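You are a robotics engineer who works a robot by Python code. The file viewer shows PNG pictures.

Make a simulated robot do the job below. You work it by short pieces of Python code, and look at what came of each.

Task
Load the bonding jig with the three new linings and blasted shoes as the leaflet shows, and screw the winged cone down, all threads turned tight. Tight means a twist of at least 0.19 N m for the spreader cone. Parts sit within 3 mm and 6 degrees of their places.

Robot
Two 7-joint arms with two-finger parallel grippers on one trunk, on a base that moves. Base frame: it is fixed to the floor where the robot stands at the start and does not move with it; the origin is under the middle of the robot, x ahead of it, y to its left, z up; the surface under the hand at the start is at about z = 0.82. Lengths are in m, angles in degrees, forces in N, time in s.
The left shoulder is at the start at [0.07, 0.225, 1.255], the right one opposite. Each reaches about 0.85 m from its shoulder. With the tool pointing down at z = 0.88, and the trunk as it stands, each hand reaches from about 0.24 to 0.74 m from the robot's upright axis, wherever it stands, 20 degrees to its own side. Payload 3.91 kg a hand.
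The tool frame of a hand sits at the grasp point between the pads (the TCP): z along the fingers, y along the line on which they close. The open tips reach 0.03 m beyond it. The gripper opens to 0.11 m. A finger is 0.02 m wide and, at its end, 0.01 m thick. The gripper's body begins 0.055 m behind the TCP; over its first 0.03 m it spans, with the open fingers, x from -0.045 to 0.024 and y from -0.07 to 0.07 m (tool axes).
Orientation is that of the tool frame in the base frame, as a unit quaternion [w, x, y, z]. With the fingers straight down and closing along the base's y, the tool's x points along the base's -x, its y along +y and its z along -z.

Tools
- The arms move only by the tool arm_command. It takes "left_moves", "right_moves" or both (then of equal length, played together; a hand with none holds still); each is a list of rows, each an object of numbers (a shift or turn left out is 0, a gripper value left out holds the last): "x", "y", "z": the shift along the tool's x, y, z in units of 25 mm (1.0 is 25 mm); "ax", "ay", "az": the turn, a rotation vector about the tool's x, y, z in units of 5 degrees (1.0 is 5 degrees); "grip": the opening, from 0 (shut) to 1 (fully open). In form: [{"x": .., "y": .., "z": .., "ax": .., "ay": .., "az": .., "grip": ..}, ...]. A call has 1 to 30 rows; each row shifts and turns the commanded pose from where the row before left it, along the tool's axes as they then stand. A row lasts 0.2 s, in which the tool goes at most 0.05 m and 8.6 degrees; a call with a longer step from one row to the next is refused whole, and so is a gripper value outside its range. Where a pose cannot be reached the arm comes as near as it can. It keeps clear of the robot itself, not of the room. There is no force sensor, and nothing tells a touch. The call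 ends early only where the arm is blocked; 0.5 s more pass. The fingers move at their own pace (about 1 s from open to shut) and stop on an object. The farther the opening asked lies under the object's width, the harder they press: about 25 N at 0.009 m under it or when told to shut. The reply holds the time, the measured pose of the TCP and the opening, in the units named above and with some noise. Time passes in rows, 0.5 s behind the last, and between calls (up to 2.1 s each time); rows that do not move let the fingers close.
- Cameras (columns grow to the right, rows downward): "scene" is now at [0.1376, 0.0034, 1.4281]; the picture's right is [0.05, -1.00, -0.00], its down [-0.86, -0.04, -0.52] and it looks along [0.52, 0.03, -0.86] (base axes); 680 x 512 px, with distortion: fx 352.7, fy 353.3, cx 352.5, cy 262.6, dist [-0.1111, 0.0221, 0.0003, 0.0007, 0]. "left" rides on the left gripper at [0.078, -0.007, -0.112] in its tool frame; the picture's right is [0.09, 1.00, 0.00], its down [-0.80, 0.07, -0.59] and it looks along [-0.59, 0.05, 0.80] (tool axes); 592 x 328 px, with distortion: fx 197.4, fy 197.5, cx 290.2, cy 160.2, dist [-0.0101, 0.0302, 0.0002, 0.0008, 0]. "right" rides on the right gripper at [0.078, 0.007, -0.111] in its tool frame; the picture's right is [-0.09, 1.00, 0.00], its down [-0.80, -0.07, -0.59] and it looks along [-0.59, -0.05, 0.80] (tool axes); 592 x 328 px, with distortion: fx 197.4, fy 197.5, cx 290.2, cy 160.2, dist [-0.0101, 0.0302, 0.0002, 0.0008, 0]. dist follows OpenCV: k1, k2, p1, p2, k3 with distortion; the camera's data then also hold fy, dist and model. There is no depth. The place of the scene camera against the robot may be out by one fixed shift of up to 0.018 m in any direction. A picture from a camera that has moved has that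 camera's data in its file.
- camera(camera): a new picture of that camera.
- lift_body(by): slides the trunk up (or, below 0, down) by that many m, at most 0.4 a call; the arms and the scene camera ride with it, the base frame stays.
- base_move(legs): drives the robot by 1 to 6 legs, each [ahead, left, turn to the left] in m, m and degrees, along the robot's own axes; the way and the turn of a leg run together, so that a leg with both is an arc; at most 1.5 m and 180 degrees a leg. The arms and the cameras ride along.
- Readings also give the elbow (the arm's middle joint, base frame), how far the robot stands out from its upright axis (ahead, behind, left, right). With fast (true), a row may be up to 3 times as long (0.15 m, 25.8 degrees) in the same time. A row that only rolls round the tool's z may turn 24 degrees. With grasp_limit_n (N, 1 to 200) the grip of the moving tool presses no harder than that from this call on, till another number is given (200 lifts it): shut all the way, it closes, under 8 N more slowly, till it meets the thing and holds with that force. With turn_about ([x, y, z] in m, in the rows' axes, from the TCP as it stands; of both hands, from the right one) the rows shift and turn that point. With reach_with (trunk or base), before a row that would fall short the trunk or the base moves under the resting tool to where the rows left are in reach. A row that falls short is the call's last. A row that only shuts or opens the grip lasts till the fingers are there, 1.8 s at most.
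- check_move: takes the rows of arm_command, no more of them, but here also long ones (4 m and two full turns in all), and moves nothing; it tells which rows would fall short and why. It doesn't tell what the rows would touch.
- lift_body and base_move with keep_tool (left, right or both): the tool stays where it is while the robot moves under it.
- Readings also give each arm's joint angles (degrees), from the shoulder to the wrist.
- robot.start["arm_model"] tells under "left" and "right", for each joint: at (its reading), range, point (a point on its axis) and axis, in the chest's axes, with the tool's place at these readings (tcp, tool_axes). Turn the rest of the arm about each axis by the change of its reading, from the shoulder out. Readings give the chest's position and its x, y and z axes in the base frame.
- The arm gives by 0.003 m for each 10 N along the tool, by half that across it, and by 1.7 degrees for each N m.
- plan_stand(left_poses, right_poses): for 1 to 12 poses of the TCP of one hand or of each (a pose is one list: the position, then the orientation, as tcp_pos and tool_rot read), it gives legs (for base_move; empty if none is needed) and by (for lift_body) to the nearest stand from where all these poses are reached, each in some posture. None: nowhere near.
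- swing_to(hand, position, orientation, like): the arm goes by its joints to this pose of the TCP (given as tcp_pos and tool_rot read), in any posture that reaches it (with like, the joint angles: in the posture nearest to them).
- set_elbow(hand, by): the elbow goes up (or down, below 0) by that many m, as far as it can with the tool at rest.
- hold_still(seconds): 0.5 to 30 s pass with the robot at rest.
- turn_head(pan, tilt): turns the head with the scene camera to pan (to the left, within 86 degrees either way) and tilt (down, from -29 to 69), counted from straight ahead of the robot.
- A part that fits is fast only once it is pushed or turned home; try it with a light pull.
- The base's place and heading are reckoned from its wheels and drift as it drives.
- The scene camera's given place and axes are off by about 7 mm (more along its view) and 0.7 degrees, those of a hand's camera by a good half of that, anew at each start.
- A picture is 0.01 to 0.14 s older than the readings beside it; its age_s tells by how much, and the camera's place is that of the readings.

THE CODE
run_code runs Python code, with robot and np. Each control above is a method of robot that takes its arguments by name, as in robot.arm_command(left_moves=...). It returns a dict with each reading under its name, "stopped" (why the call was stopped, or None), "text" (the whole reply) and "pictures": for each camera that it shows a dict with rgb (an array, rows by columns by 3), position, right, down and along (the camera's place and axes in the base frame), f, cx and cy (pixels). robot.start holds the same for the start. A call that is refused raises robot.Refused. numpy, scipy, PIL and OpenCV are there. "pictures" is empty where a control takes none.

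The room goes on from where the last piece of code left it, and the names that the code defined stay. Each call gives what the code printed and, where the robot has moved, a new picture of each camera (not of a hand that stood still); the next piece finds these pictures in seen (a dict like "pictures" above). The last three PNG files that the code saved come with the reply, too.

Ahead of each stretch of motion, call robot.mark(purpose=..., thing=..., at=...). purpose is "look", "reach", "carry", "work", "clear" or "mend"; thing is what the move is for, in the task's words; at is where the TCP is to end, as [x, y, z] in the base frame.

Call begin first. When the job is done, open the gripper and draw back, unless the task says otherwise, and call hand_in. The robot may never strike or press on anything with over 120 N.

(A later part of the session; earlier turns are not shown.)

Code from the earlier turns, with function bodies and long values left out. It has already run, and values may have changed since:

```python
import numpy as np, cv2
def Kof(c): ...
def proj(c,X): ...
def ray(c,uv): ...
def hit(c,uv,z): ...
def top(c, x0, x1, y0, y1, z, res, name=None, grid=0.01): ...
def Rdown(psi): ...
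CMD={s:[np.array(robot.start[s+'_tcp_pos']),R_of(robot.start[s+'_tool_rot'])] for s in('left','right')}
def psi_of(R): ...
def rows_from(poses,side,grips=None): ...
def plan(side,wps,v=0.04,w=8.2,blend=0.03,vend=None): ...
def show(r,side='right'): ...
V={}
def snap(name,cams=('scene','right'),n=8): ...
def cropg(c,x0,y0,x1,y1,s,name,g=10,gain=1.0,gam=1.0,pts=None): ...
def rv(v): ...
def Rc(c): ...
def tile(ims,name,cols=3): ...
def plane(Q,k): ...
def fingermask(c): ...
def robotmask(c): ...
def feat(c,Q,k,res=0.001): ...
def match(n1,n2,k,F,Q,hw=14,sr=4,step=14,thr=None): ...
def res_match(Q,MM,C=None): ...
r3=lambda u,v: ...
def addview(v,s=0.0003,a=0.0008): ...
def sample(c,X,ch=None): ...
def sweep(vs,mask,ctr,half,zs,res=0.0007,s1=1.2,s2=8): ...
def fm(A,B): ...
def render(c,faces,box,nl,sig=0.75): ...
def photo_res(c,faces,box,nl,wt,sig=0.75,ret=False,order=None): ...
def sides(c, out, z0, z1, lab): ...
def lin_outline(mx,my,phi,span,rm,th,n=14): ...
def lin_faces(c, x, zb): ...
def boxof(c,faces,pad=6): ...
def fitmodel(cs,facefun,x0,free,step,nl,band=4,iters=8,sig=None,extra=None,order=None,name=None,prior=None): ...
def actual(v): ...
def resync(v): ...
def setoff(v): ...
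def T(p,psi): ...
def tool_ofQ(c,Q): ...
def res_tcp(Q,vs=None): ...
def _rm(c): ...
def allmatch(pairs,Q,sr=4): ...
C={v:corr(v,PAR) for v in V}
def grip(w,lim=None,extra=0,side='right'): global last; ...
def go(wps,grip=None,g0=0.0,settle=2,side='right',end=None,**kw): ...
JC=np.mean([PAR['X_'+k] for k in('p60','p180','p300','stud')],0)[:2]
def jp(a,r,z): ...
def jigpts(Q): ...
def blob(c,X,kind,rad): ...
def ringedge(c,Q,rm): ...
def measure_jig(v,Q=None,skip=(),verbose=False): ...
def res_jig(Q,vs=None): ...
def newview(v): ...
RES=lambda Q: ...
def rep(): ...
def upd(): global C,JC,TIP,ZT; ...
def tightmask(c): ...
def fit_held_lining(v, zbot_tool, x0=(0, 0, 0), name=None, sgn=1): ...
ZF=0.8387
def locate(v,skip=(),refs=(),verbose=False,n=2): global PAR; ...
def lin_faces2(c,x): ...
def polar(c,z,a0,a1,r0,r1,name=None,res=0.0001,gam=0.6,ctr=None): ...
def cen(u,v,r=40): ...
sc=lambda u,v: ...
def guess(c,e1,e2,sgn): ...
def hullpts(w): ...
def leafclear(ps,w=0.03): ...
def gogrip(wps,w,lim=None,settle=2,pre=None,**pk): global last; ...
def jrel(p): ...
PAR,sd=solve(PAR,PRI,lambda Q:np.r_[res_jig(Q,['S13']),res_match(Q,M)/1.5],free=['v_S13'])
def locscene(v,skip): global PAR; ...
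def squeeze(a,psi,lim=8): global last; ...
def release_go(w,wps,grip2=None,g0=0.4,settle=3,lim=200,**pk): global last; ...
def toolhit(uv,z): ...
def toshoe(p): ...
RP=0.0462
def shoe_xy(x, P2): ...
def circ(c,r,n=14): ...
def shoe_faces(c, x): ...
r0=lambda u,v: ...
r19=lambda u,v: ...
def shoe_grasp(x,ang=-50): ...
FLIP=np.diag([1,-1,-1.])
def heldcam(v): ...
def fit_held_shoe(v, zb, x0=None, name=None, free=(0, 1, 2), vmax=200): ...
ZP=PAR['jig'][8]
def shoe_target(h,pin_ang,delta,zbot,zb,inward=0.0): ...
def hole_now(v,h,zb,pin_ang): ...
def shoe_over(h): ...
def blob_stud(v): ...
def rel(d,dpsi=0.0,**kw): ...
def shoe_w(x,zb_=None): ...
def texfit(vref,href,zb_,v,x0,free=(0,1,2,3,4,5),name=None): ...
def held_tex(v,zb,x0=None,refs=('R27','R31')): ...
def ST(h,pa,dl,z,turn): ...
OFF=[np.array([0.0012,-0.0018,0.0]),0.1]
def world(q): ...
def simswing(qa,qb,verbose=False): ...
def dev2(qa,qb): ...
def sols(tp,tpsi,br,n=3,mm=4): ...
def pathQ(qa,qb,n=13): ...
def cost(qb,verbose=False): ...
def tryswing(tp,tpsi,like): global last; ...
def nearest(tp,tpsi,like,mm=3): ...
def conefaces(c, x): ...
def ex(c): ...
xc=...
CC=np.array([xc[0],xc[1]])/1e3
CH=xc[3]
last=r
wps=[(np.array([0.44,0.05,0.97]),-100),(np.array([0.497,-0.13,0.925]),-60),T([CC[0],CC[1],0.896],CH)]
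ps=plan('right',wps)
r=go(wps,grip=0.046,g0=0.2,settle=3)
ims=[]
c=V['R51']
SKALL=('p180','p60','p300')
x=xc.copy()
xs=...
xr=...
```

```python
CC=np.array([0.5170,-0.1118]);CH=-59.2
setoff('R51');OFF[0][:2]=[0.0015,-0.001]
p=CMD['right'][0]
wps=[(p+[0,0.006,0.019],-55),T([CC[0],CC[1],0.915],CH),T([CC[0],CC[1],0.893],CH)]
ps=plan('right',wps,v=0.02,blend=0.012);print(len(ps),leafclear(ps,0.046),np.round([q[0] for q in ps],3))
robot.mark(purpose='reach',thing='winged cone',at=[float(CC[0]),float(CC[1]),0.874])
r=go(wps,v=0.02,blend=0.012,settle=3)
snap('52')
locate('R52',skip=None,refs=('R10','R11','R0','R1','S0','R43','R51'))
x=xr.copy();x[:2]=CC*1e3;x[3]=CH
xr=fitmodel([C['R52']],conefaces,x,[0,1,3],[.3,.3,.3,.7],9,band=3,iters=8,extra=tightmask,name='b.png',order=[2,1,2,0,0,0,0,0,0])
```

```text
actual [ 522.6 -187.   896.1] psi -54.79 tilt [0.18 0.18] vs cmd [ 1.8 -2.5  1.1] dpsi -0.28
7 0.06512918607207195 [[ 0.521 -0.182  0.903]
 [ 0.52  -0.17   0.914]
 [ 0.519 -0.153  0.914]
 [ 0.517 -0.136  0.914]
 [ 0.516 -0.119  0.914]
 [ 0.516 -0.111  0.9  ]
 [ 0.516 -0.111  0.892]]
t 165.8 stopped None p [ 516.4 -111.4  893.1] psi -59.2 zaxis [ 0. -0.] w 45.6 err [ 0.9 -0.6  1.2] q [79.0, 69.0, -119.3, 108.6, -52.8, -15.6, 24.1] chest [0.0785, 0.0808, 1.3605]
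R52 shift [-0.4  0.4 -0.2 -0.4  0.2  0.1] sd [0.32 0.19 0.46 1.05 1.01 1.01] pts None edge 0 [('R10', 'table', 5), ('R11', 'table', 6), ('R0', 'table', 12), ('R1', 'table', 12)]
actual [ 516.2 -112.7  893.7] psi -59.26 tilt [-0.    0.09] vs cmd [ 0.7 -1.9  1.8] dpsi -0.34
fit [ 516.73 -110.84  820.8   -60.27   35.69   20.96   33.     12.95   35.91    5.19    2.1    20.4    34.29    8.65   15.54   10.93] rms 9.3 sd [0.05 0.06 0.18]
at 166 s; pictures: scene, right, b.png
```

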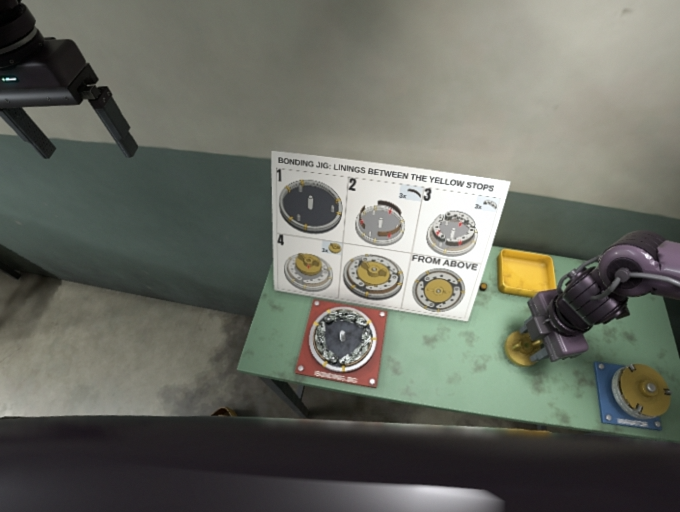

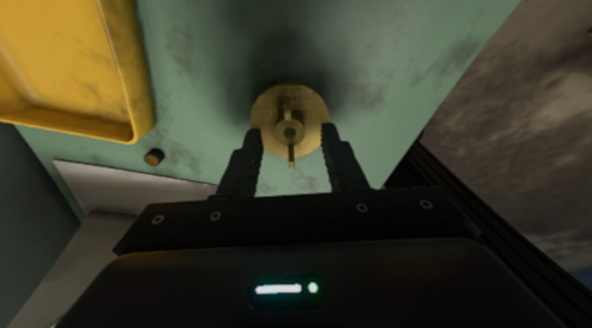

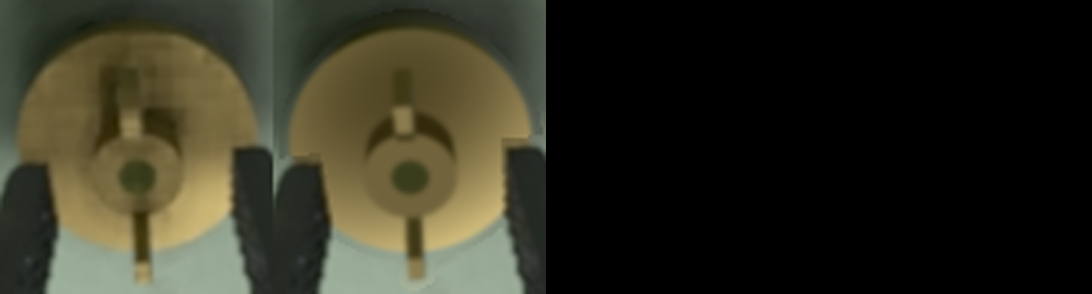

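```python
setoff('R52')
CC=np.array(xr[:2])/1e3
w=T([CC[0],CC[1],0.8745],-60)
robot.mark(purpose='reach',thing='winged cone',at=[float(x) for x in w[0]])
gogrip([w],0.0,lim=200,settle=2,v=0.008)
snap('53')
locate('R53',skip=None,refs=('R10','R11','R0','R1','R52'))
def heldcone(v,x0,free=(0,1,2,3),name=None):
    c=heldcam(v);x=xc.copy();x[:4]=x0
    return fitmodel([c],conefaces,x,list(free),[.3,.3,.3,.7],9,band=3,iters=8,extra=lambda c_:tightmask(V[v]),name=name,order=[2,1,2,0,0,0,0,0,0])[:4]
print(FLIP)
hc=heldcone('R53',[0,0,-53.7,0],name='b.png')
```

```text
actual [ 516.2 -112.7  893.7] psi -59.26 tilt [-0.    0.09] vs cmd [ 0.7 -1.9  1.8] dpsi -0.34
t 168.1 stopped None p [ 516.9 -112.6  874. ] psi -59.7 zaxis [ 0. -0.] w 25.6 err [ 0.8 -3.7  1.3] q [76.3, 66.8, -119.5, 105.7, -49.9, -15.8, 23.8] chest [0.0799, 0.0814, 1.3601]
R53 shift [-0.6 -1.3 -0.4 -0.6  0.7 -0.9] sd [0.2  0.15 0.27 1.11 1.01 0.92] pts None edge 0 [('R10', 'table', 4), ('R11', 'table', 6), ('R0', 'table', 12), ('R1', 'table', 9), ('R52', 'table', 18)]
actual [ 516.5 -111.4  874.8] psi -59.69 tilt [0.04 0.19] vs cmd [ 0.4 -2.4  2.1] dpsi -0.03
[[ 1.  0.  0.]
 [ 0. -1.  0.]
 [ 0.  0. -1.]]
fit [ -1.25   0.18 -56.04  -0.43  35.69  20.96  33.    12.95  35.91   5.19   2.1   20.4   34.29   8.65  15.54  10.93] rms 8.5 sd [0.14 0.05 0.26 0.15]
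at 168 s; pictures: scene, right, b.png
```

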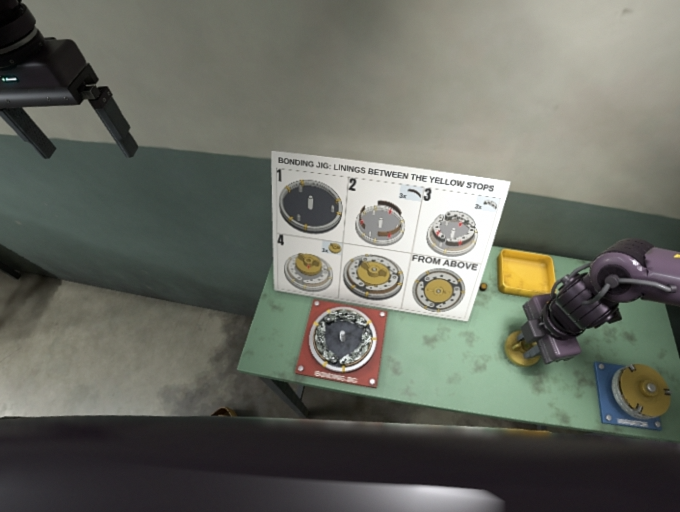

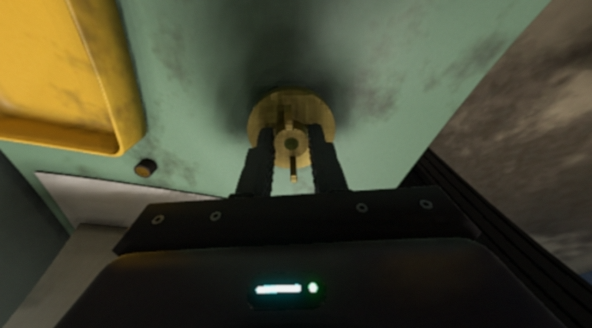

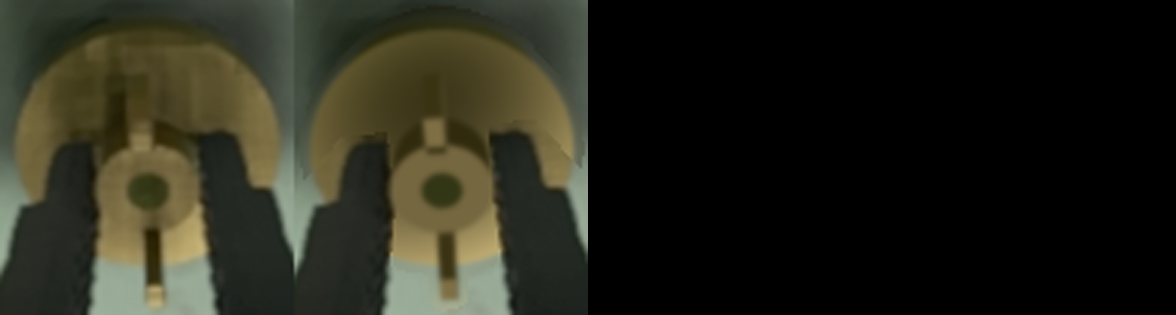

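```python
ZC=0.0540
hc=heldcone('R53',[0,0,-ZC*1e3,0],free=(0,1,3));print(hc, hit(heldcam('R53'),[(292,143.5)],-ZC+0.0359))
def cone_target(psi,zbot,hc=None):
    hc=globals()['hc'] if hc is None else hc
    p=np.array([JC[0],JC[1],zbot+ZC])-rv([0,0,np.radians(psi)])@np.array([hc[0],hc[1],0])/1e3
    return T(p,psi)
OFF[0]=np.array([0.0005,-0.002,0.001]);OFF[1]=-0.1
p=CMD['right'][0]
wps=[(p+[-0.003,0.003,0.035],-58),(np.array([0.44,0.02,0.948]),40),cone_target(186,0.894),cone_target(190,0.884)]
ps=plan('right',wps,w=8.4);print(len(ps),leafclear(ps,0.026))
for q in ps[::3]: print(np.round(q[0],3),round(psi_of(q[1])))
print(robot.check_move(right_moves=rows_from(ps,'right')[:30])['text'])
```

```text
fit [ -0.29   0.11 -54.    -0.45  35.69  20.96  33.    12.95  35.91   5.19   2.1   20.4   34.29   8.65  15.54  10.93] rms 8.7 sd [0.06 0.04 0.15]
[ -0.28560148   0.10730484 -54.          -0.45448716] [[-0.00035373 -0.00075034 -0.0181    ]]
32 0.06339607739131442
[ 0.514 -0.107  0.892] -59
[ 0.495 -0.076  0.917] -34
[ 0.477 -0.044  0.927] -10
[ 0.459 -0.013  0.938] 15
[0.443 0.02  0.946] 39
[0.434 0.055 0.948] 64
[0.427 0.091 0.948] 88
[0.42  0.127 0.948] 113
[0.413 0.163 0.947] 137
[0.407 0.199 0.947] 162
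[0.4   0.233 0.944] -174
every row is in reach
at 168 s; pictures: scene
```

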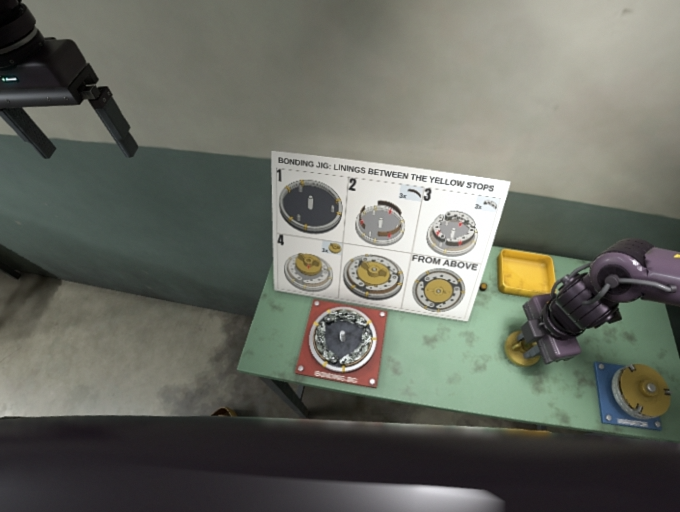

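```python
robot.mark(purpose='carry',thing='winged cone',at=[float(x) for x in wps[-1][0]])
r=go(wps,w=8.4,settle=3);print(r['text'])
snap('54')
SKC=('p180','p60','p300','stud')
hc=heldcone('R54',hc,free=(0,1,3),name='b.png')
```

```text
t 175.3 stopped None p [403.2 220.6 945.5] psi 177.5 zaxis [-0.002 -0.002] w 25.6 err [ 1.1 -1.5 -0.9] q [95.2, 0.5, -125.1, 100.6, -54.7, -0.9, -149.9] chest [0.0783, 0.0835, 1.36]
t 176.6 stopped None p [402.4 232.9 936.5] psi -170.4 zaxis [0.006  0.0005] w 25.6 err [ 2.6 -1.7 -0.5] q [95.4, -3.2, -127.1, 97.7, -52.4, 0.2, -160.6] chest [0.0782, 0.0837, 1.36]
t: 176.6
left_tcp_pos: [0.3782, 0.5658, 1.2583]
left_tool_rot: [0.001, -0.17, 0.985, 0.0]
left_width: 0.1101
left_joint angles: [154.8, 52.0, -146.3, 103.8, -83.3, 33.2, 125.2]
left_elbow: [0.0787, 0.5647, 1.5284]
right_tcp_pos: [0.4024, 0.2329, 0.9365]
right_tool_rot: [0.003, -0.084, 0.996, 0.0]
right_width: 0.0256
right_joint angles: [95.4, -3.2, -127.1, 97.7, -52.4, 0.2, -160.6]
right_elbow: [0.4858, 0.0223, 1.3756]
right joints allow a turn about the tool's z of: [350.0, -20.0]
trunk travel left (down, up): [-0.854, 0.086]
robot x, y, heading: [0.0772, 0.0792, 19.7]
stands out: [0.501, 0.265, 0.538, 0.286]
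chest position: [0.0782, 0.0837, 1.36]
chest axes: [[0.9422, 0.335, -0.004], [-0.335, 0.9422, -0.002], [0.0031, 0.0032, 1.0]]
head pan, tilt: [2.8, 58.7]
fit [ -0.71  -0.2  -54.    -0.78  35.69  20.96  33.    12.95  35.91   5.19   2.1   20.4   34.29   8.65  15.54  10.93] rms 13.3 sd [0.06 0.07 0.21]
at 177 s; pictures: scene, right, b.png
```

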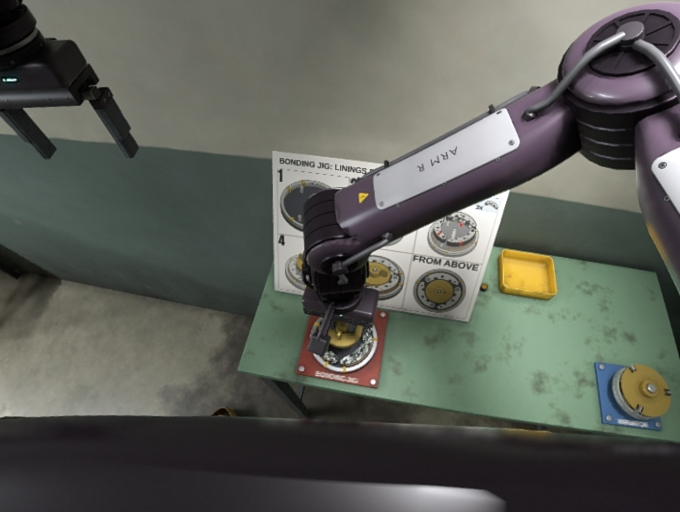

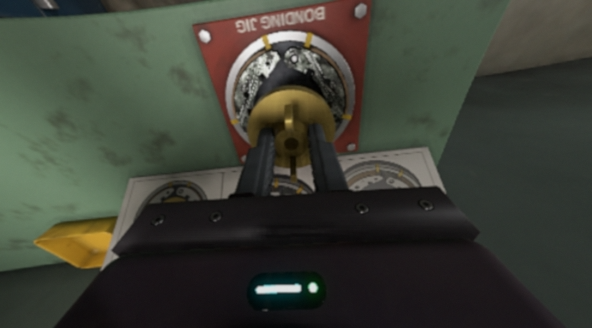

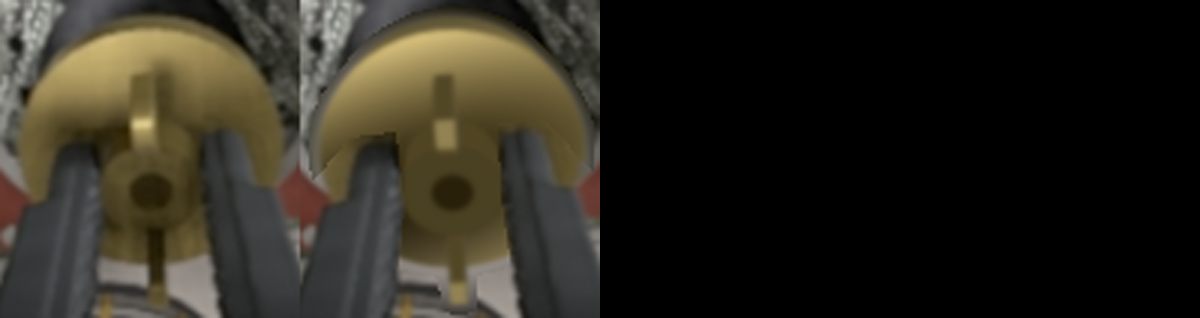

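```python
SKC=('p180','p60','p300','stud','st52','st85','st326','st292')
locate('R54',skip=SKC,refs=('R21','R24','S2','R2','R6','R44'))
def cone_now(v):
    p,R=actual(v);X=p+R@FLIP@np.array([hc[0]/1e3,hc[1]/1e3,-ZC]);d=X-np.array([JC[0],JC[1],0.8759])
    print('cone bottom vs stud top: dx %.2f dy %.2f dz %.2f ; above floor %.2f'%(*(d*1e3),(X[2]-ZF)*1e3));return d
cone_now('R54')
a=np.linspace(0,360,73)
pts=[np.array([jp(t,0.066,0.8478) for t in a]),np.array([jp(t,RP,ZP) for t in (60.05,180.05,300.05)])]
cropg(C['R54'],190,0,380,170,6,'a.png',20,pts=[proj(C['R54'],p) for p in pts])
cropg(V['S54'],290,290,395,395,8,'b.png',20)
```

```text
R54 shift [-0.1  0.3  0.3 -0.3 -0.3  0.1] sd [0.14 0.14 0.21 0.93 0.95 0.65] pts ['st168', 'st203', 'bnr'] edge 47 [('S2', 'table', 12), ('R2', 'table', 12), ('R44', 'table', 5), ('S2', 'leaf', 4), ('R2', 'leaf', 3), ('R44', 'leaf', 3)]
actual [401.3 233.4 937.3] psi -170.37 tilt [ 0.36 -0.11] vs cmd [ 1.5 -1.2  0.3] dpsi -0.47
cone bottom vs stud top: dx 1.71 dy 1.07 dz 7.45 ; above floor 44.65
at 177 s; pictures: a.png, b.png
```

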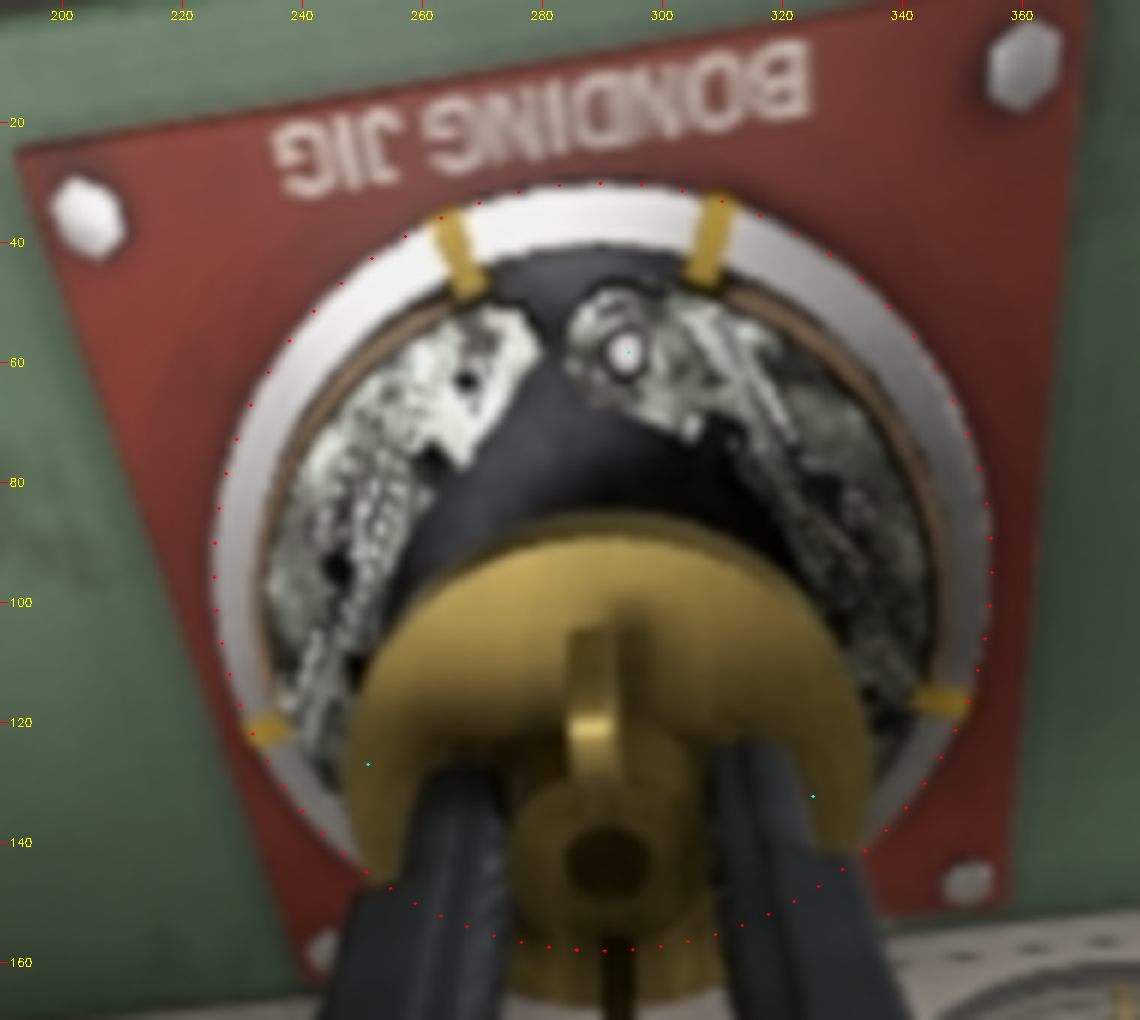

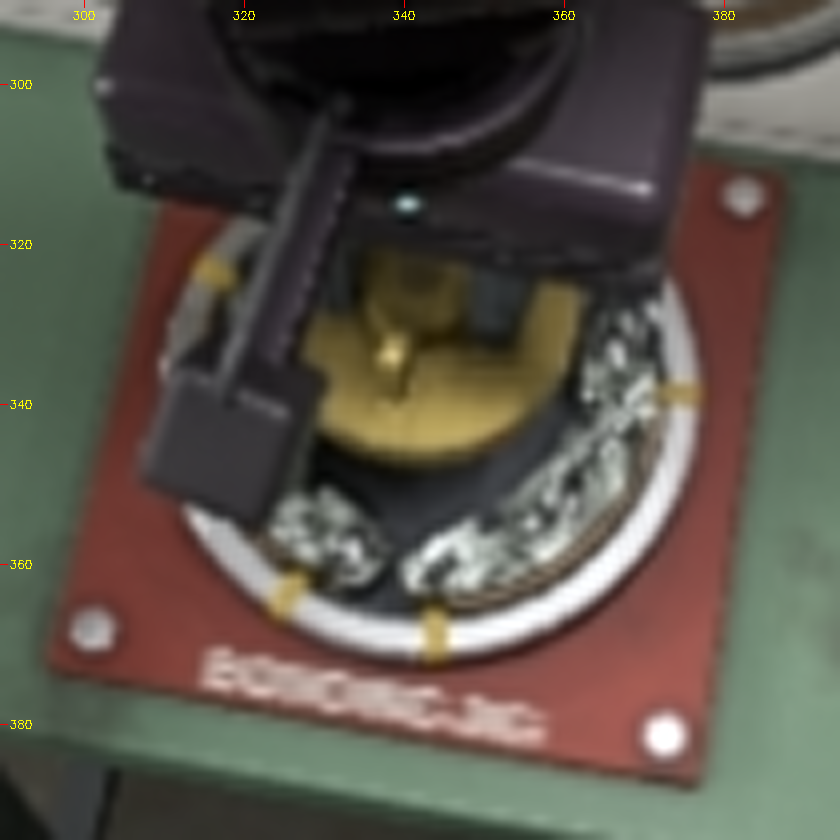

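```python
hc=np.array([-0.4,0.0,-54,-0.5])
setoff('R54')
w=cone_target(192,0.8759+0.002)
robot.mark(purpose='carry',thing='winged cone',at=[float(JC[0]),float(JC[1]),0.90])
def unw(w):
    p,a=w;c=psi_of(CMD['right'][1]);return (p,c+(a-c+180)%360-180)
go([unw(cone_target(192,0.8759+0.004)),unw(w)],v=0.002,settle=3,blend=0.001)
snap('55')
SKC=('p60','p300','stud','st52','st85','st326','st292')
locate('R55',skip=SKC,refs=('R21','R24','S2','R2','R6','R44'));cone_now('R55')
```

```text
actual [401.3 233.4 937.3] psi -170.37 tilt [ 0.36 -0.11] vs cmd [ 1.5 -1.2  0.3] dpsi -0.47
t 178.0 stopped None p [401.8 231.8 931.5] psi -167.7 zaxis [ 0.0024 -0.0038] w 25.6 err [ 3.1 -1.8 -0.1] q [95.2, -3.7, -128.0, 97.3, -51.7, 0.3, -163.2] chest [0.0783, 0.0836, 1.36]
R55 shift [ 1.4  1.7  0.5 -0.4  0.1  0.1] sd [0.12 0.12 0.21 0.88 0.99 0.6 ] pts ['st168', 'st203', 'p180', 'bnr'] edge 46 [('S2', 'table', 16), ('R2', 'table', 17), ('R44', 'table', 4), ('S2', 'leaf', 3), ('R2', 'leaf', 3), ('R44', 'leaf', 3)]
actual [400.7 231.8 932.3] psi -167.77 tilt [ 0.3  -0.32] vs cmd [ 2.  -1.8  0.7] dpsi -0.24
cone bottom vs stud top: dx 0.82 dy -0.94 dz 2.39 ; above floor 39.59
at 178 s; pictures: scene, right
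```

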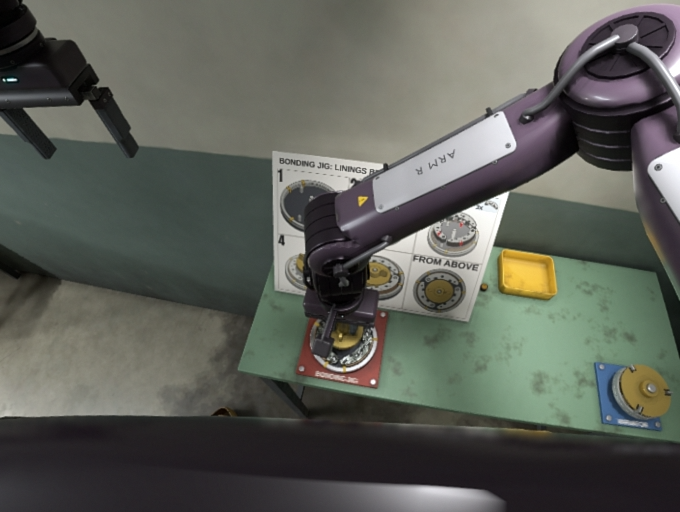

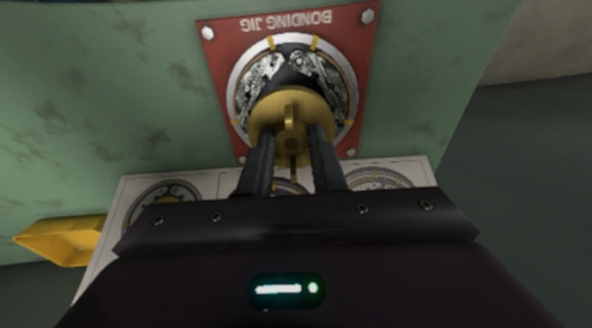

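```python
d=cone_now('R55')
p=CMD['right'][0].copy();a=psi_of(CMD['right'][1])
p1=p-np.array([d[0]*1.2,d[1]*1.1,0.0012]);p2=p1-[0,0,0.0065]
robot.mark(purpose='carry',thing='winged cone',at=[float(x) for x in p2])
go([(p1,a),(p2,a)],v=0.0018,settle=3,blend=0.0005)
snap('56')
locate('R56',skip=SKC,refs=('R21','R24','S2','R2','R6','R55'));cone_now('R56')
heldcone('R56',hc,free=(0,1,3),name='b.png')
```

```text
cone bottom vs stud top: dx 0.82 dy -0.94 dz 2.39 ; above floor 39.59
t 179.9 stopped None p [398.8 232.9 924.2] psi -167.7 zaxis [ 0.0024 -0.0038] w 25.6 err [ 1.1 -1.8  0.3] q [94.1, -4.4, -128.6, 96.4, -51.2, -0.2, -163.3] chest [0.0784, 0.0836, 1.36]
R56 shift [-0.6  1.   0.4  0.2  0.2  0.1] sd [0.12 0.12 0.18 0.75 0.99 0.65] pts ['st168', 'st203', 'p180', 'bnl', 'bnr'] edge 45 [('S2', 'table', 15), ('R2', 'table', 11), ('R55', 'table', 22)]
actual [398.7 232.5 924.7] psi -167.78 tilt [ 0.27 -0.32] vs cmd [ 0.9 -2.2  0.8] dpsi -0.25
cone bottom vs stud top: dx -1.29 dy -0.23 dz -5.19 ; above floor 32.01
fit [ -0.69  -0.16 -54.    -0.66  35.69  20.96  33.    12.95  35.91   5.19   2.1   20.4   34.29   8.65  15.54  10.93] rms 13.4 sd [0.06 0.08 0.23]
at 180 s; pictures: scene, right, b.png
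```

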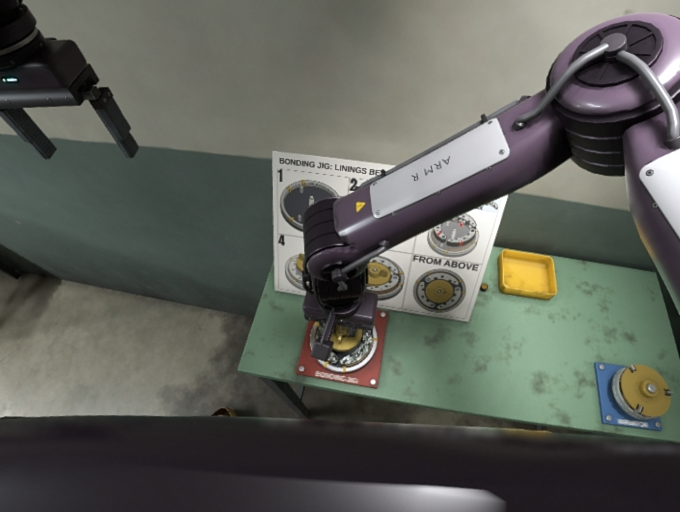

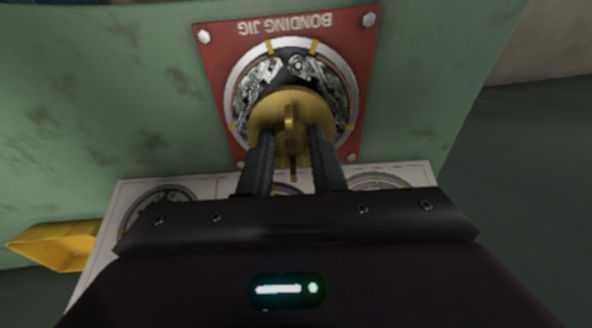

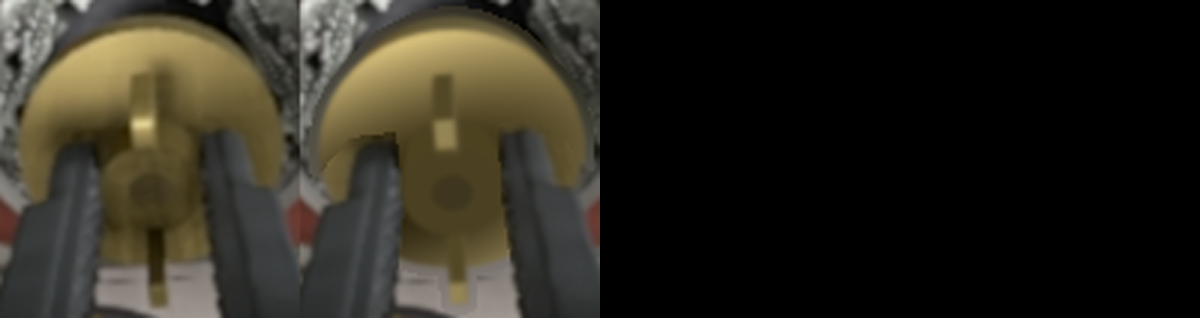

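```python
NV=57
def look(cams=('right',),refs=('R21','R24','S2','R2','R6'),skip=None):
    global NV
    n=str(NV);NV+=1;snap(n,cams);v='R'+n
    locate(v,skip=SKC if skip is None else skip,refs=refs);return v
v='R56';a=psi_of(CMD['right'][1])
for k in range(4):
    d=cone_now(v);p=CMD['right'][0]-np.array([0.5*d[0],0.5*d[1],0.0065])
    robot.mark(purpose='carry',thing='winged cone',at=[float(x) for x in p])
    go([(p,a)],v=0.003,settle=1)
    v=look(refs=('R21','R24','S2','R2','R6',v));lag=actual(v)[0][2]-CMD['right'][0][2]
    if lag>0.0022: break
cone_now(v);heldcone(v,hc,free=(0,1,3),name='b.png')
```

```text
cone bottom vs stud top: dx -1.29 dy -0.23 dz -5.19 ; above floor 32.01
t 181.0 stopped None p [398.9 231.6 917.5] psi -167.7 zaxis [ 0.0024 -0.0038] w 25.6 err [ 0.5 -3.2  0.1] q [93.3, -4.6, -129.3, 95.6, -50.6, -0.6, -163.8] chest [0.0783, 0.0836, 1.36]
R57 shift [-0.8 -0.5 -0.2 -1.8 -0.2  1.2] sd [0.11 0.11 0.18 0.77 0.97 0.64] pts ['st168', 'st203', 'p180', 'bnl', 'bnr'] edge 45 [('S2', 'table', 15), ('R2', 'table', 17), ('R56', 'table', 23)]
actual [399.3 231.7 917.8] psi -167.79 tilt [ 0.26 -0.32] vs cmd [ 1.  -3.   0.5] dpsi -0.27
cone bottom vs stud top: dx -0.60 dy -1.00 dz -12.05 ; above floor 25.15
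t 182.1 stopped None p [400.2 233.  910.7] psi -167.7 zaxis [ 0.0024 -0.0038] w 25.6 err [ 1.5 -2.3 -0.2] q [92.4, -5.1, -129.9, 94.4, -50.1, -0.7, -164.3] chest [0.0783, 0.0835, 1.36]
R58 shift [ 0.6  1.9 -0.7 -0.3  0.2 -0.9] sd [0.1  0.11 0.17 0.77 1.01 0.66] pts ['st168', 'st203', 'p180', 'bnr'] edge 45 [('S2', 'table', 14), ('R2', 'table', 14), ('R57', 'table', 23)]
actual [399.8 233.  911. ] psi -167.76 tilt [ 0.35 -0.32] vs cmd [ 1.1 -2.3  0.1] dpsi -0.24
cone bottom vs stud top: dx -0.11 dy 0.26 dz -18.91 ; above floor 18.29
t 183.2 stopped None p [400.3 232.1 903.6] psi -167.8 zaxis [ 0.0044 -0.0036] w 25.6 err [ 1.6 -3.1 -0.8] q [91.5, -5.4, -130.5, 93.4, -49.6, -1.0, -164.6] chest [0.0783, 0.0835, 1.36]
R59 shift [ 0.2  1.  -0.2  0.9 -0.2 -0.7] sd [0.1  0.1  0.16 0.74 0.93 0.64] pts ['st168', 'st203', 'p180', 'bnr'] edge 45 [('S2', 'table', 15), ('R2', 'table', 11), ('R58', 'table', 24)]
actual [399.8 233.  904.4] psi -167.77 tilt [ 0.27 -0.35] vs cmd [ 1.1 -2.1  0. ] dpsi -0.24
cone bottom vs stud top: dx -0.12 dy 0.26 dz -25.53 ; above floor 11.67
t 184.3 stopped None p [399.7 232.2 899.2] psi -167.7 zaxis [ 0.0024 -0.0038] w 25.6 err [ 0.9 -2.8  1.3] q [90.9, -5.7, -130.9, 92.7, -49.3, -1.2, -165.0] chest [0.0792, 0.0824, 1.3614]
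R60 shift [-1.4  1.2 -0.1 -0.1  0.  -0.7] sd [0.09 0.1  0.16 0.75 0.99 0.68] pts ['st168', 'st203', 'p180', 'bnr'] edge 45 [('S2', 'table', 11), ('R2', 'table', 11), ('R59', 'table', 22)]
actual [399.6 232.4 899.6] psi -167.77 tilt [ 0.27 -0.34] vs cmd [ 0.8 -2.6  1.8] dpsi -0.24
cone bottom vs stud top: dx -0.33 dy -0.35 dz -30.28 ; above floor 6.92
fit [ -0.48  -0.13 -54.    -0.51  35.69  20.96  33.    12.95  35.91   5.19   2.1   20.4   34.29   8.65  15.54  10.93] rms 13.3 sd [0.05 0.06 0.22]
at 184 s; pictures: scene, right, b.png
```

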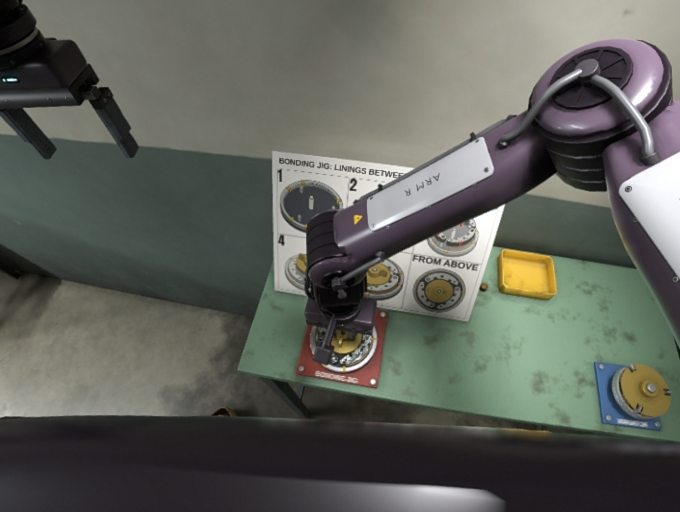

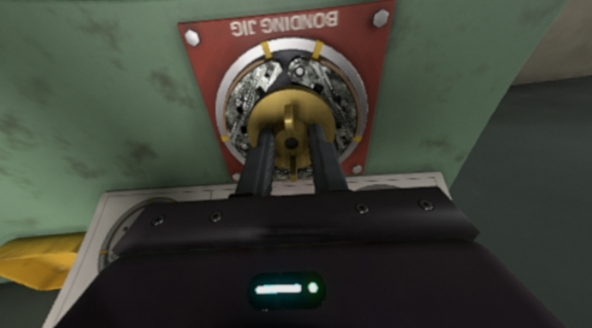

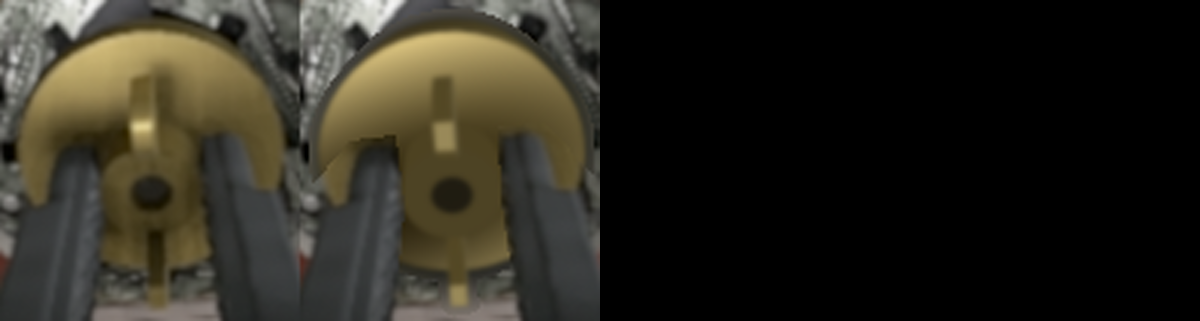

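```python
o,e1,e2,n=plane(PAR,'leaf');print(o,e1,e2,n)
def leafpt(c,uv):
    d=ray(c,uv)[0];t=(o-c['position'])@n/(d@n);X=c['position']+t*d-o;return X@e1,X@e2
a0,b0=leafpt(C['S51'],(373,276));print(a0,b0)
def leafim(c,a0,b0,ha=0.055,hb=0.062,res=0.00016):
    A,B=np.meshgrid(np.arange(a0+ha,a0-ha,-res),np.arange(b0+hb,b0-hb,-res),indexing='ij');X=o+A.reshape(-1,1)*e1+B.reshape(-1,1)*e2
    if (((X-c['position'])@Rc(c))[:,2]<0.02).any(): return None,0,0
    uv=proj(c,X).astype(np.float32);H,W=c['rgb'].shape[:2];ins=(uv[:,0]>0)&(uv[:,0]<W-1)&(uv[:,1]>0)&(uv[:,1]<H-1)
    ok=ins.copy()
    if c['cam']=='right': ok[ins]=robotmask(c)[uv[ins,1].astype(int),uv[ins,0].astype(int)]>0
    im=cv2.remap(c['rgbf'].astype(np.float32),uv[:,0].reshape(A.shape),uv[:,1].reshape(A.shape),cv2.INTER_CUBIC)
    return im,ok.mean(),np.sqrt(cv2.contourArea(cv2.convexHull(uv[::37])))
L=[]
for v in C:
    if v=='H' or v[0]=='L': continue
    im,f,s=leafim(C[v],a0,b0,res=0.002)
    if f>0.85: L.append((s,v,f))
L.sort(reverse=True);print(L[:12])
ims=[]
for s,v,f in L[:4]:
    im=leafim(C[v],a0,b0)[0];im=(255*(im/np.percentile(im,98)).clip(0,1)).astype(np.uint8);cv2.putText(im,v,(10,30),0,1,(255,0,0),2);ims.append(im)
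tile(ims,'a.png',2)
```

```text
[0.49194796 0.2        0.82      ] [0.48854798 0.1034182  0.86638649] [-0.20709565  0.9783207   0.        ] [-0.84760384 -0.17942487  0.49937406]
0.0804703069472098 0.009983392052028922
Traceback (most recent call last):
  File "code121", line 16, in <module>
    im,f,s=leafim(C[v],a0,b0,res=0.002)
           ~~~~~~^^^^^^^^^^^^^^^^^^^^^^
  File "code121", line 12, in leafim
    return im,ok.mean(),np.sqrt(cv2.contourArea(cv2.convexHull(uv[::37])))
                                                ~~~~~~~~~~~~~~^^^^^^^^^^
cv2.error: OpenCV(4.12.0) /io/opencv/modules/imgproc/src/convhull.cpp:143: error: (-215:Assertion failed) total >= 0 && (depth == CV_32F || depth == CV_32S) in function 'convexHull'
at 184 s; pictures: none, as the robot has not moved
```

```python
def leafim(c,a0,b0,ha=0.055,hb=0.062,res=0.00016):
    A,B=np.meshgrid(np.arange(a0+ha,a0-ha,-res),np.arange(b0+hb,b0-hb,-res),indexing='ij');X=o+A.reshape(-1,1)*e1+B.reshape(-1,1)*e2
    if (((X-c['position'])@Rc(c))[:,2]<0.02).any(): return None,0,0
    uv=proj(c,X).astype(np.float32);H,W=c['rgb'].shape[:2];ins=(uv[:,0]>0)&(uv[:,0]<W-1)&(uv[:,1]>0)&(uv[:,1]<H-1)
    ok=ins.copy()
    if c['cam']=='right': ok[ins]=robotmask(c)[uv[ins,1].astype(int),uv[ins,0].astype(int)]>0
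    im=cv2.remap(c['rgbf'].astype(np.float32),uv[:,0].reshape(A.shape),uv[:,1].reshape(A.shape),cv2.INTER_CUBIC)
    return im,ok.mean(),np.sqrt(cv2.contourArea(cv2.convexHull(np.ascontiguousarray(uv[::7]))))
L=[]
for v in C:
    if v=='H' or v[0]=='L': continue
    im,f,s=leafim(C[v],a0,b0,res=0.002)
    if f>0.85: L.append((round(s),v,round(f,2)))
L.sort(reverse=True);print(L[:12])
ims=[]
for s,v,f in L[:4]:
    im=leafim(C[v],a0,b0)[0];im=(255*(im/np.percentile(im,98)).clip(0,1)).astype(np.uint8).copy();cv2.putText(im,v,(10,30),0,1,(255,0,0),2);ims.append(im)
tile(ims,'a.png',2)
```

```text
[(271, 'R6', np.float64(0.86)), (62, 'S6', np.float64(1.0)), (62, 'S4', np.float64(1.0)), (62, 'S3', np.float64(1.0)), (62, 'S24', np.float64(1.0)), (62, 'S23', np.float64(1.0)), (62, 'S22', np.float64(1.0)), (62, 'S21', np.float64(1.0)), (62, 'S2', np.float64(1.0)), (62, 'S16', np.float64(1.0)), (62, 'S15', np.float64(1.0)), (61, 'S32', np.float64(1.0))]
at 184 s; pictures: a.png
```

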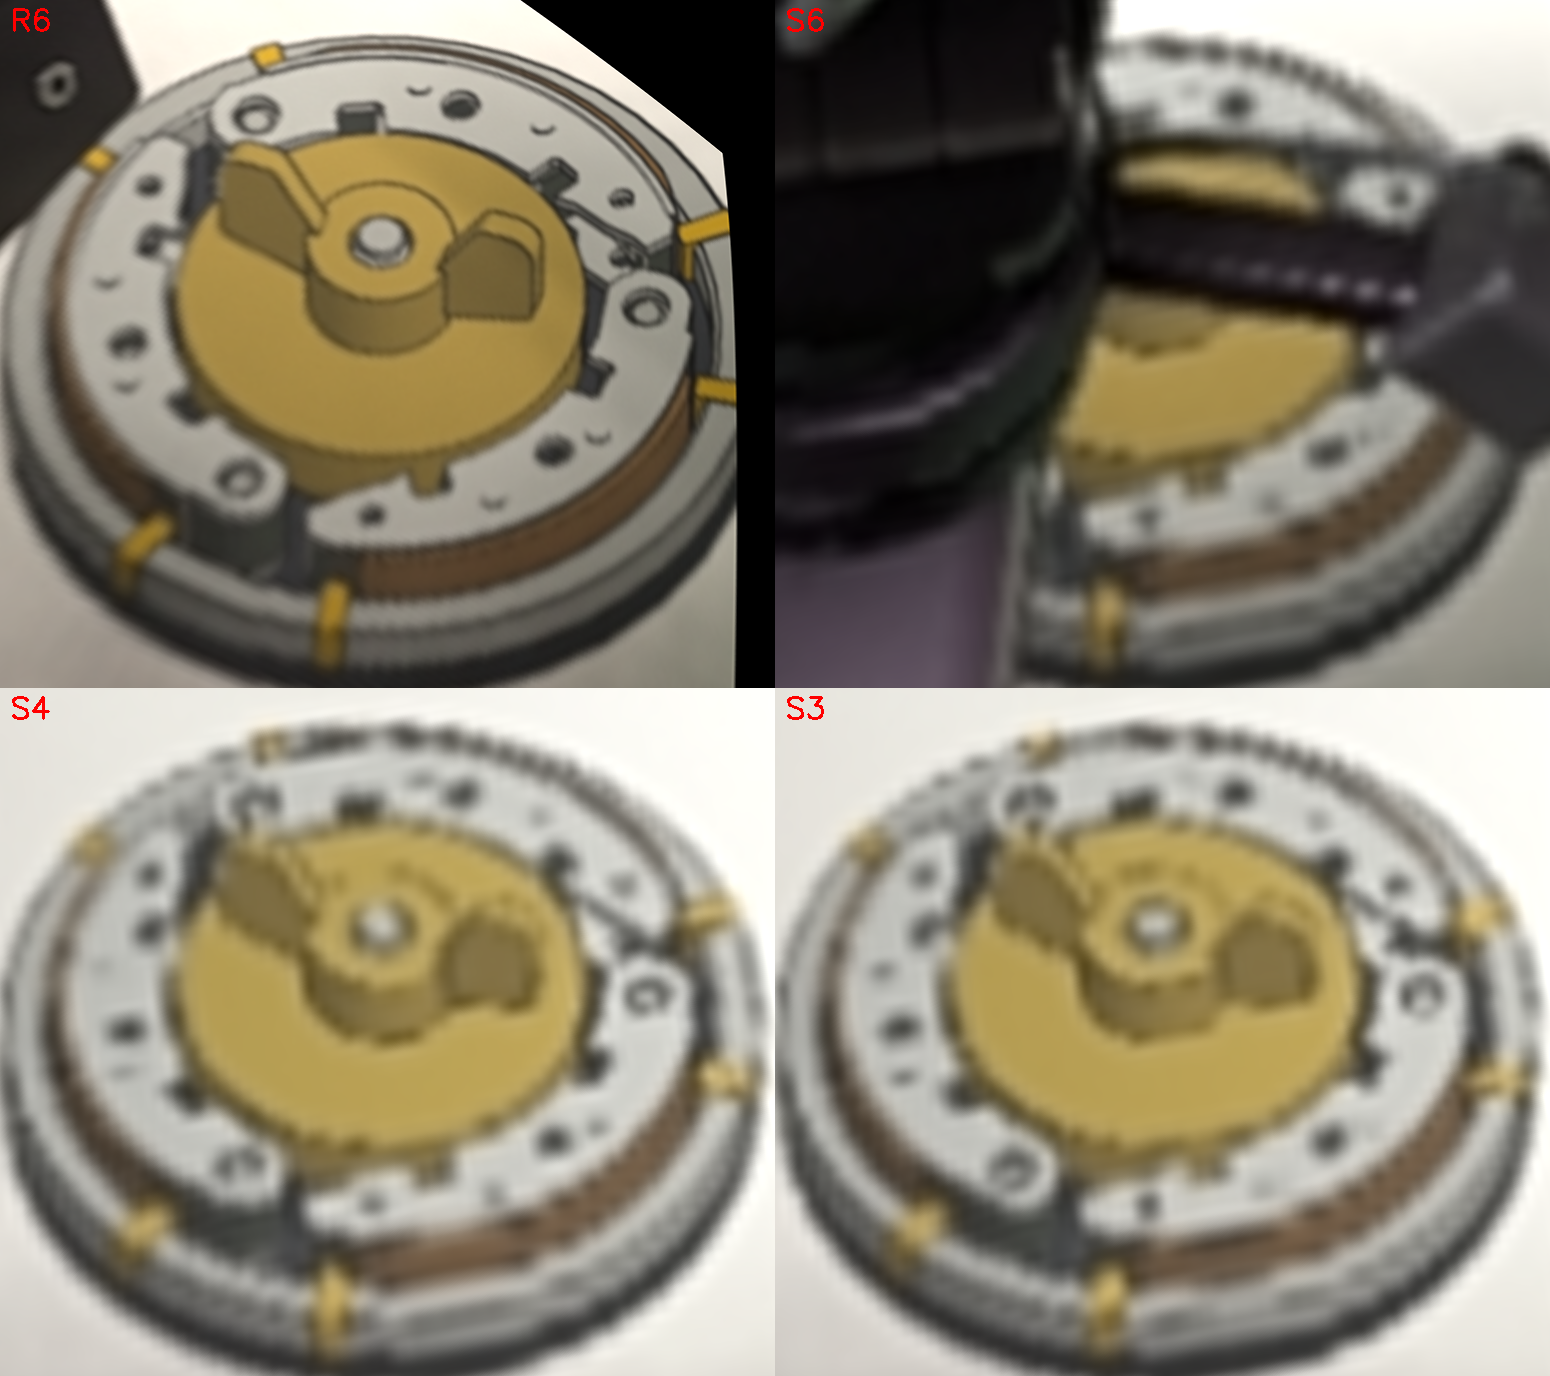

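```python
def stroke(dpsi,dz=0,dxy=(0,0),rate=20,settle=1,pre=None,post=None,lim=None):
    """roll the hand about the vertical by dpsi (below 0: clockwise), sinking by dz"""
    global last
    p,R=CMD['right'];a=psi_of(R);n=int(np.ceil(abs(dpsi)/rate))+1;wt=np.ones(n);wt[0]=wt[-1]=.5;s=np.cumsum(wt)/wt.sum()
    ps=[(p+np.array([dxy[0],dxy[1],-dz])*t,Rdown(a+dpsi*t)) for t in s];ps+=[ps[-1]]*settle
    rows=rows_from(ps,'right')
    if pre is not None: rows=[{'grip':pre/0.11}]+rows
    if post is not None: rows+=[{'grip':post/0.11}]
    r=robot.arm_command(right_moves=rows,fast=True,**({} if lim is None else {'grasp_limit_n':lim}));last=r
    CMD['right']=[ps[-1][0].copy(),ps[-1][1].copy()];show(r)
    if r['stopped']: print(r['text'])
    return r
robot.mark(purpose='work',thing='winged cone',at=[float(JC[0]),float(JC[1]),0.899])
stroke(-40,0.0005,rate=12)
v=look(skip=('p60','p300','p180','stud'),refs=('R21','R24','S2','R2','R6','R44','R60'));cone_now(v);heldcone(v,hc,free=(0,1,3),name='b.png')
```

```text
t 185.7 stopped None p [399.8 232.4 899.1] psi 152.1 zaxis [ 0.0029 -0.0048] w 25.6 err [ 1.  -2.6  1.7] q [84.9, -1.2, -123.8, 91.4, -56.7, -6.0, -130.1] chest [0.0791, 0.0826, 1.3614]
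R61 shift [ 0.2  1.2  0.5 -0.4  0.1  0. ] sd [0.11 0.1  0.13 0.83 0.98 0.69] pts ['st52', 'st85', 'st168', 'st203', 'bfl', 'bnr'] edge 44 [('S2', 'table', 5), ('R2', 'table', 6), ('R60', 'table', 6), ('S2', 'leaf', 26)]
actual [399.8 232.8 899.3] psi 152.01 tilt [ 0.2  -0.38] vs cmd [ 1.  -2.2  1.9] dpsi -0.47
cone bottom vs stud top: dx -0.25 dy -0.28 dz -30.62 ; above floor 6.58
fit [  0.32  -0.14 -54.    -0.04  35.69  20.96  33.    12.95  35.91   5.19   2.1   20.4   34.29   8.65  15.54  10.93] rms 10.7 sd [0.09 0.08 0.25]
at 186 s; pictures: scene, right, b.png
```

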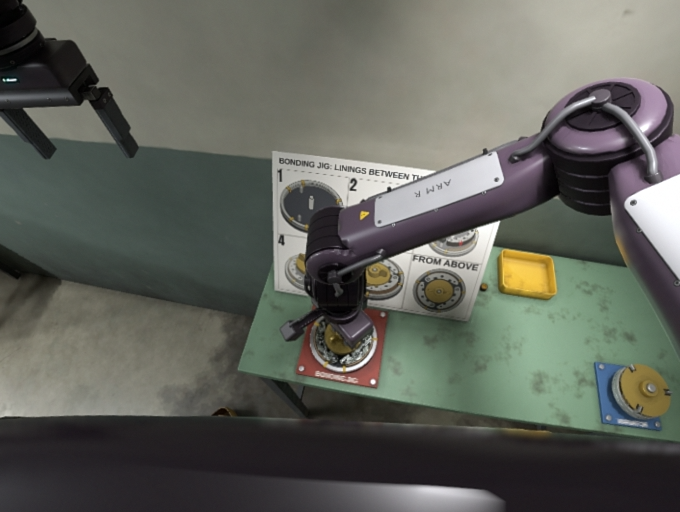

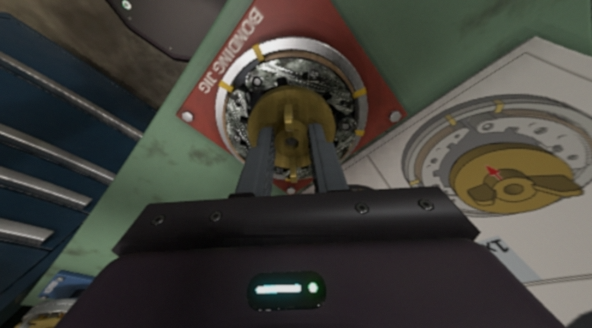

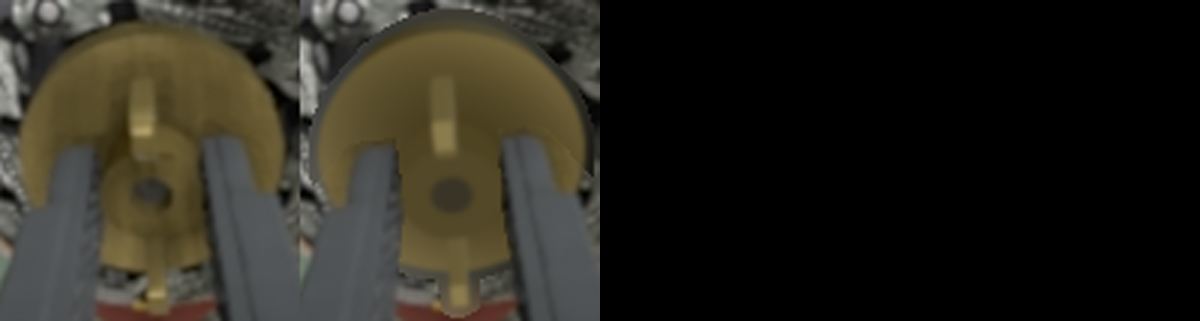

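```python
robot.mark(purpose='work',thing='winged cone',at=[float(JC[0]),float(JC[1]),0.898])
stroke(-145,0.0008,rate=20)
SK=('p60','p300','p180','stud')
v=look(skip=SK,refs=('R21','R24','S2','R2','R6','R44','R60'));cone_now(v);heldcone(v,hc,free=(0,1,3),name='b.png')
def conez(v,name=None):
    p,R=actual(v);x=xc.copy();x[:4]=[JC[0]*1e3,JC[1]*1e3,(p[2]-ZC)*1e3,psi_of(R)+WOFF]
    x=fitmodel([C[v]],conefaces,x,[2,3],[.3,.3,.3,.7],9,band=3,iters=8,extra=tightmask,name=name,order=[2,1,2,0,0,0,0,0,0])
    print(v,'cone above floor %.2f'%(x[2]-ZF*1e3),'wings vs hand %.1f'%(x[3]-psi_of(R)));return x
WOFF=0
for u in ('R60','R61',v): conez(u)
```

```text
t 187.9 stopped None p [400.4 232.6 897.8] psi 7.1 zaxis [ 0.0024 -0.0059] w 25.6 err [ 1.6 -2.4  1.2] q [67.5, 6.9, -102.4, 87.7, -74.0, -21.9, 2.8] chest [0.078, 0.082, 1.3583]
R62 shift [ 1.7  0.8 -0.6 -0.5 -0.6 -0. ] sd [0.1  0.11 0.16 0.87 1.02 0.81] pts ['st326', 'st52', 'st85', 'st292', 'bfl'] edge 47 [('R21', 'table', 3), ('S2', 'table', 7), ('R2', 'table', 5), ('R44', 'table', 4), ('R60', 'table', 10)]
actual [401.4 232.6 898.7] psi 6.99 tilt [ 0.04 -0.3 ] vs cmd [ 2.7 -2.4  2.2] dpsi -0.48
cone bottom vs stud top: dx 0.49 dy -0.26 dz -31.18 ; above floor 6.02
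fit [ -0.44   0.16 -54.     1.54  35.69  20.96  33.    12.95  35.91   5.19   2.1   20.4   34.29   8.65  15.54  10.93] rms 12.3 sd [0.09 0.08 0.37]
fit [ 400.58  232.52  844.39 -168.46   35.69   20.96   33.     12.95   35.91    5.19    2.1    20.4    34.29    8.65   15.54   10.93] rms 13.4 sd [0.12 0.2 ]
R60 cone above floor 5.69 wings vs hand -0.7
fit [400.58 232.52 843.16 152.18  35.69  20.96  33.    12.95  35.91   5.19   2.1   20.4   34.29   8.65  15.54  10.93] rms 9.9 sd [0.17 0.24]
R61 cone above floor 4.46 wings vs hand 0.2
fit [400.58 232.52 843.24   8.36  35.69  20.96  33.    12.95  35.91   5.19   2.1   20.4   34.29   8.65  15.54  10.93] rms 11.7 sd [0.21 0.37]
R62 cone above floor 4.54 wings vs hand 1.4
at 188 s; pictures: scene, right, b.png
```

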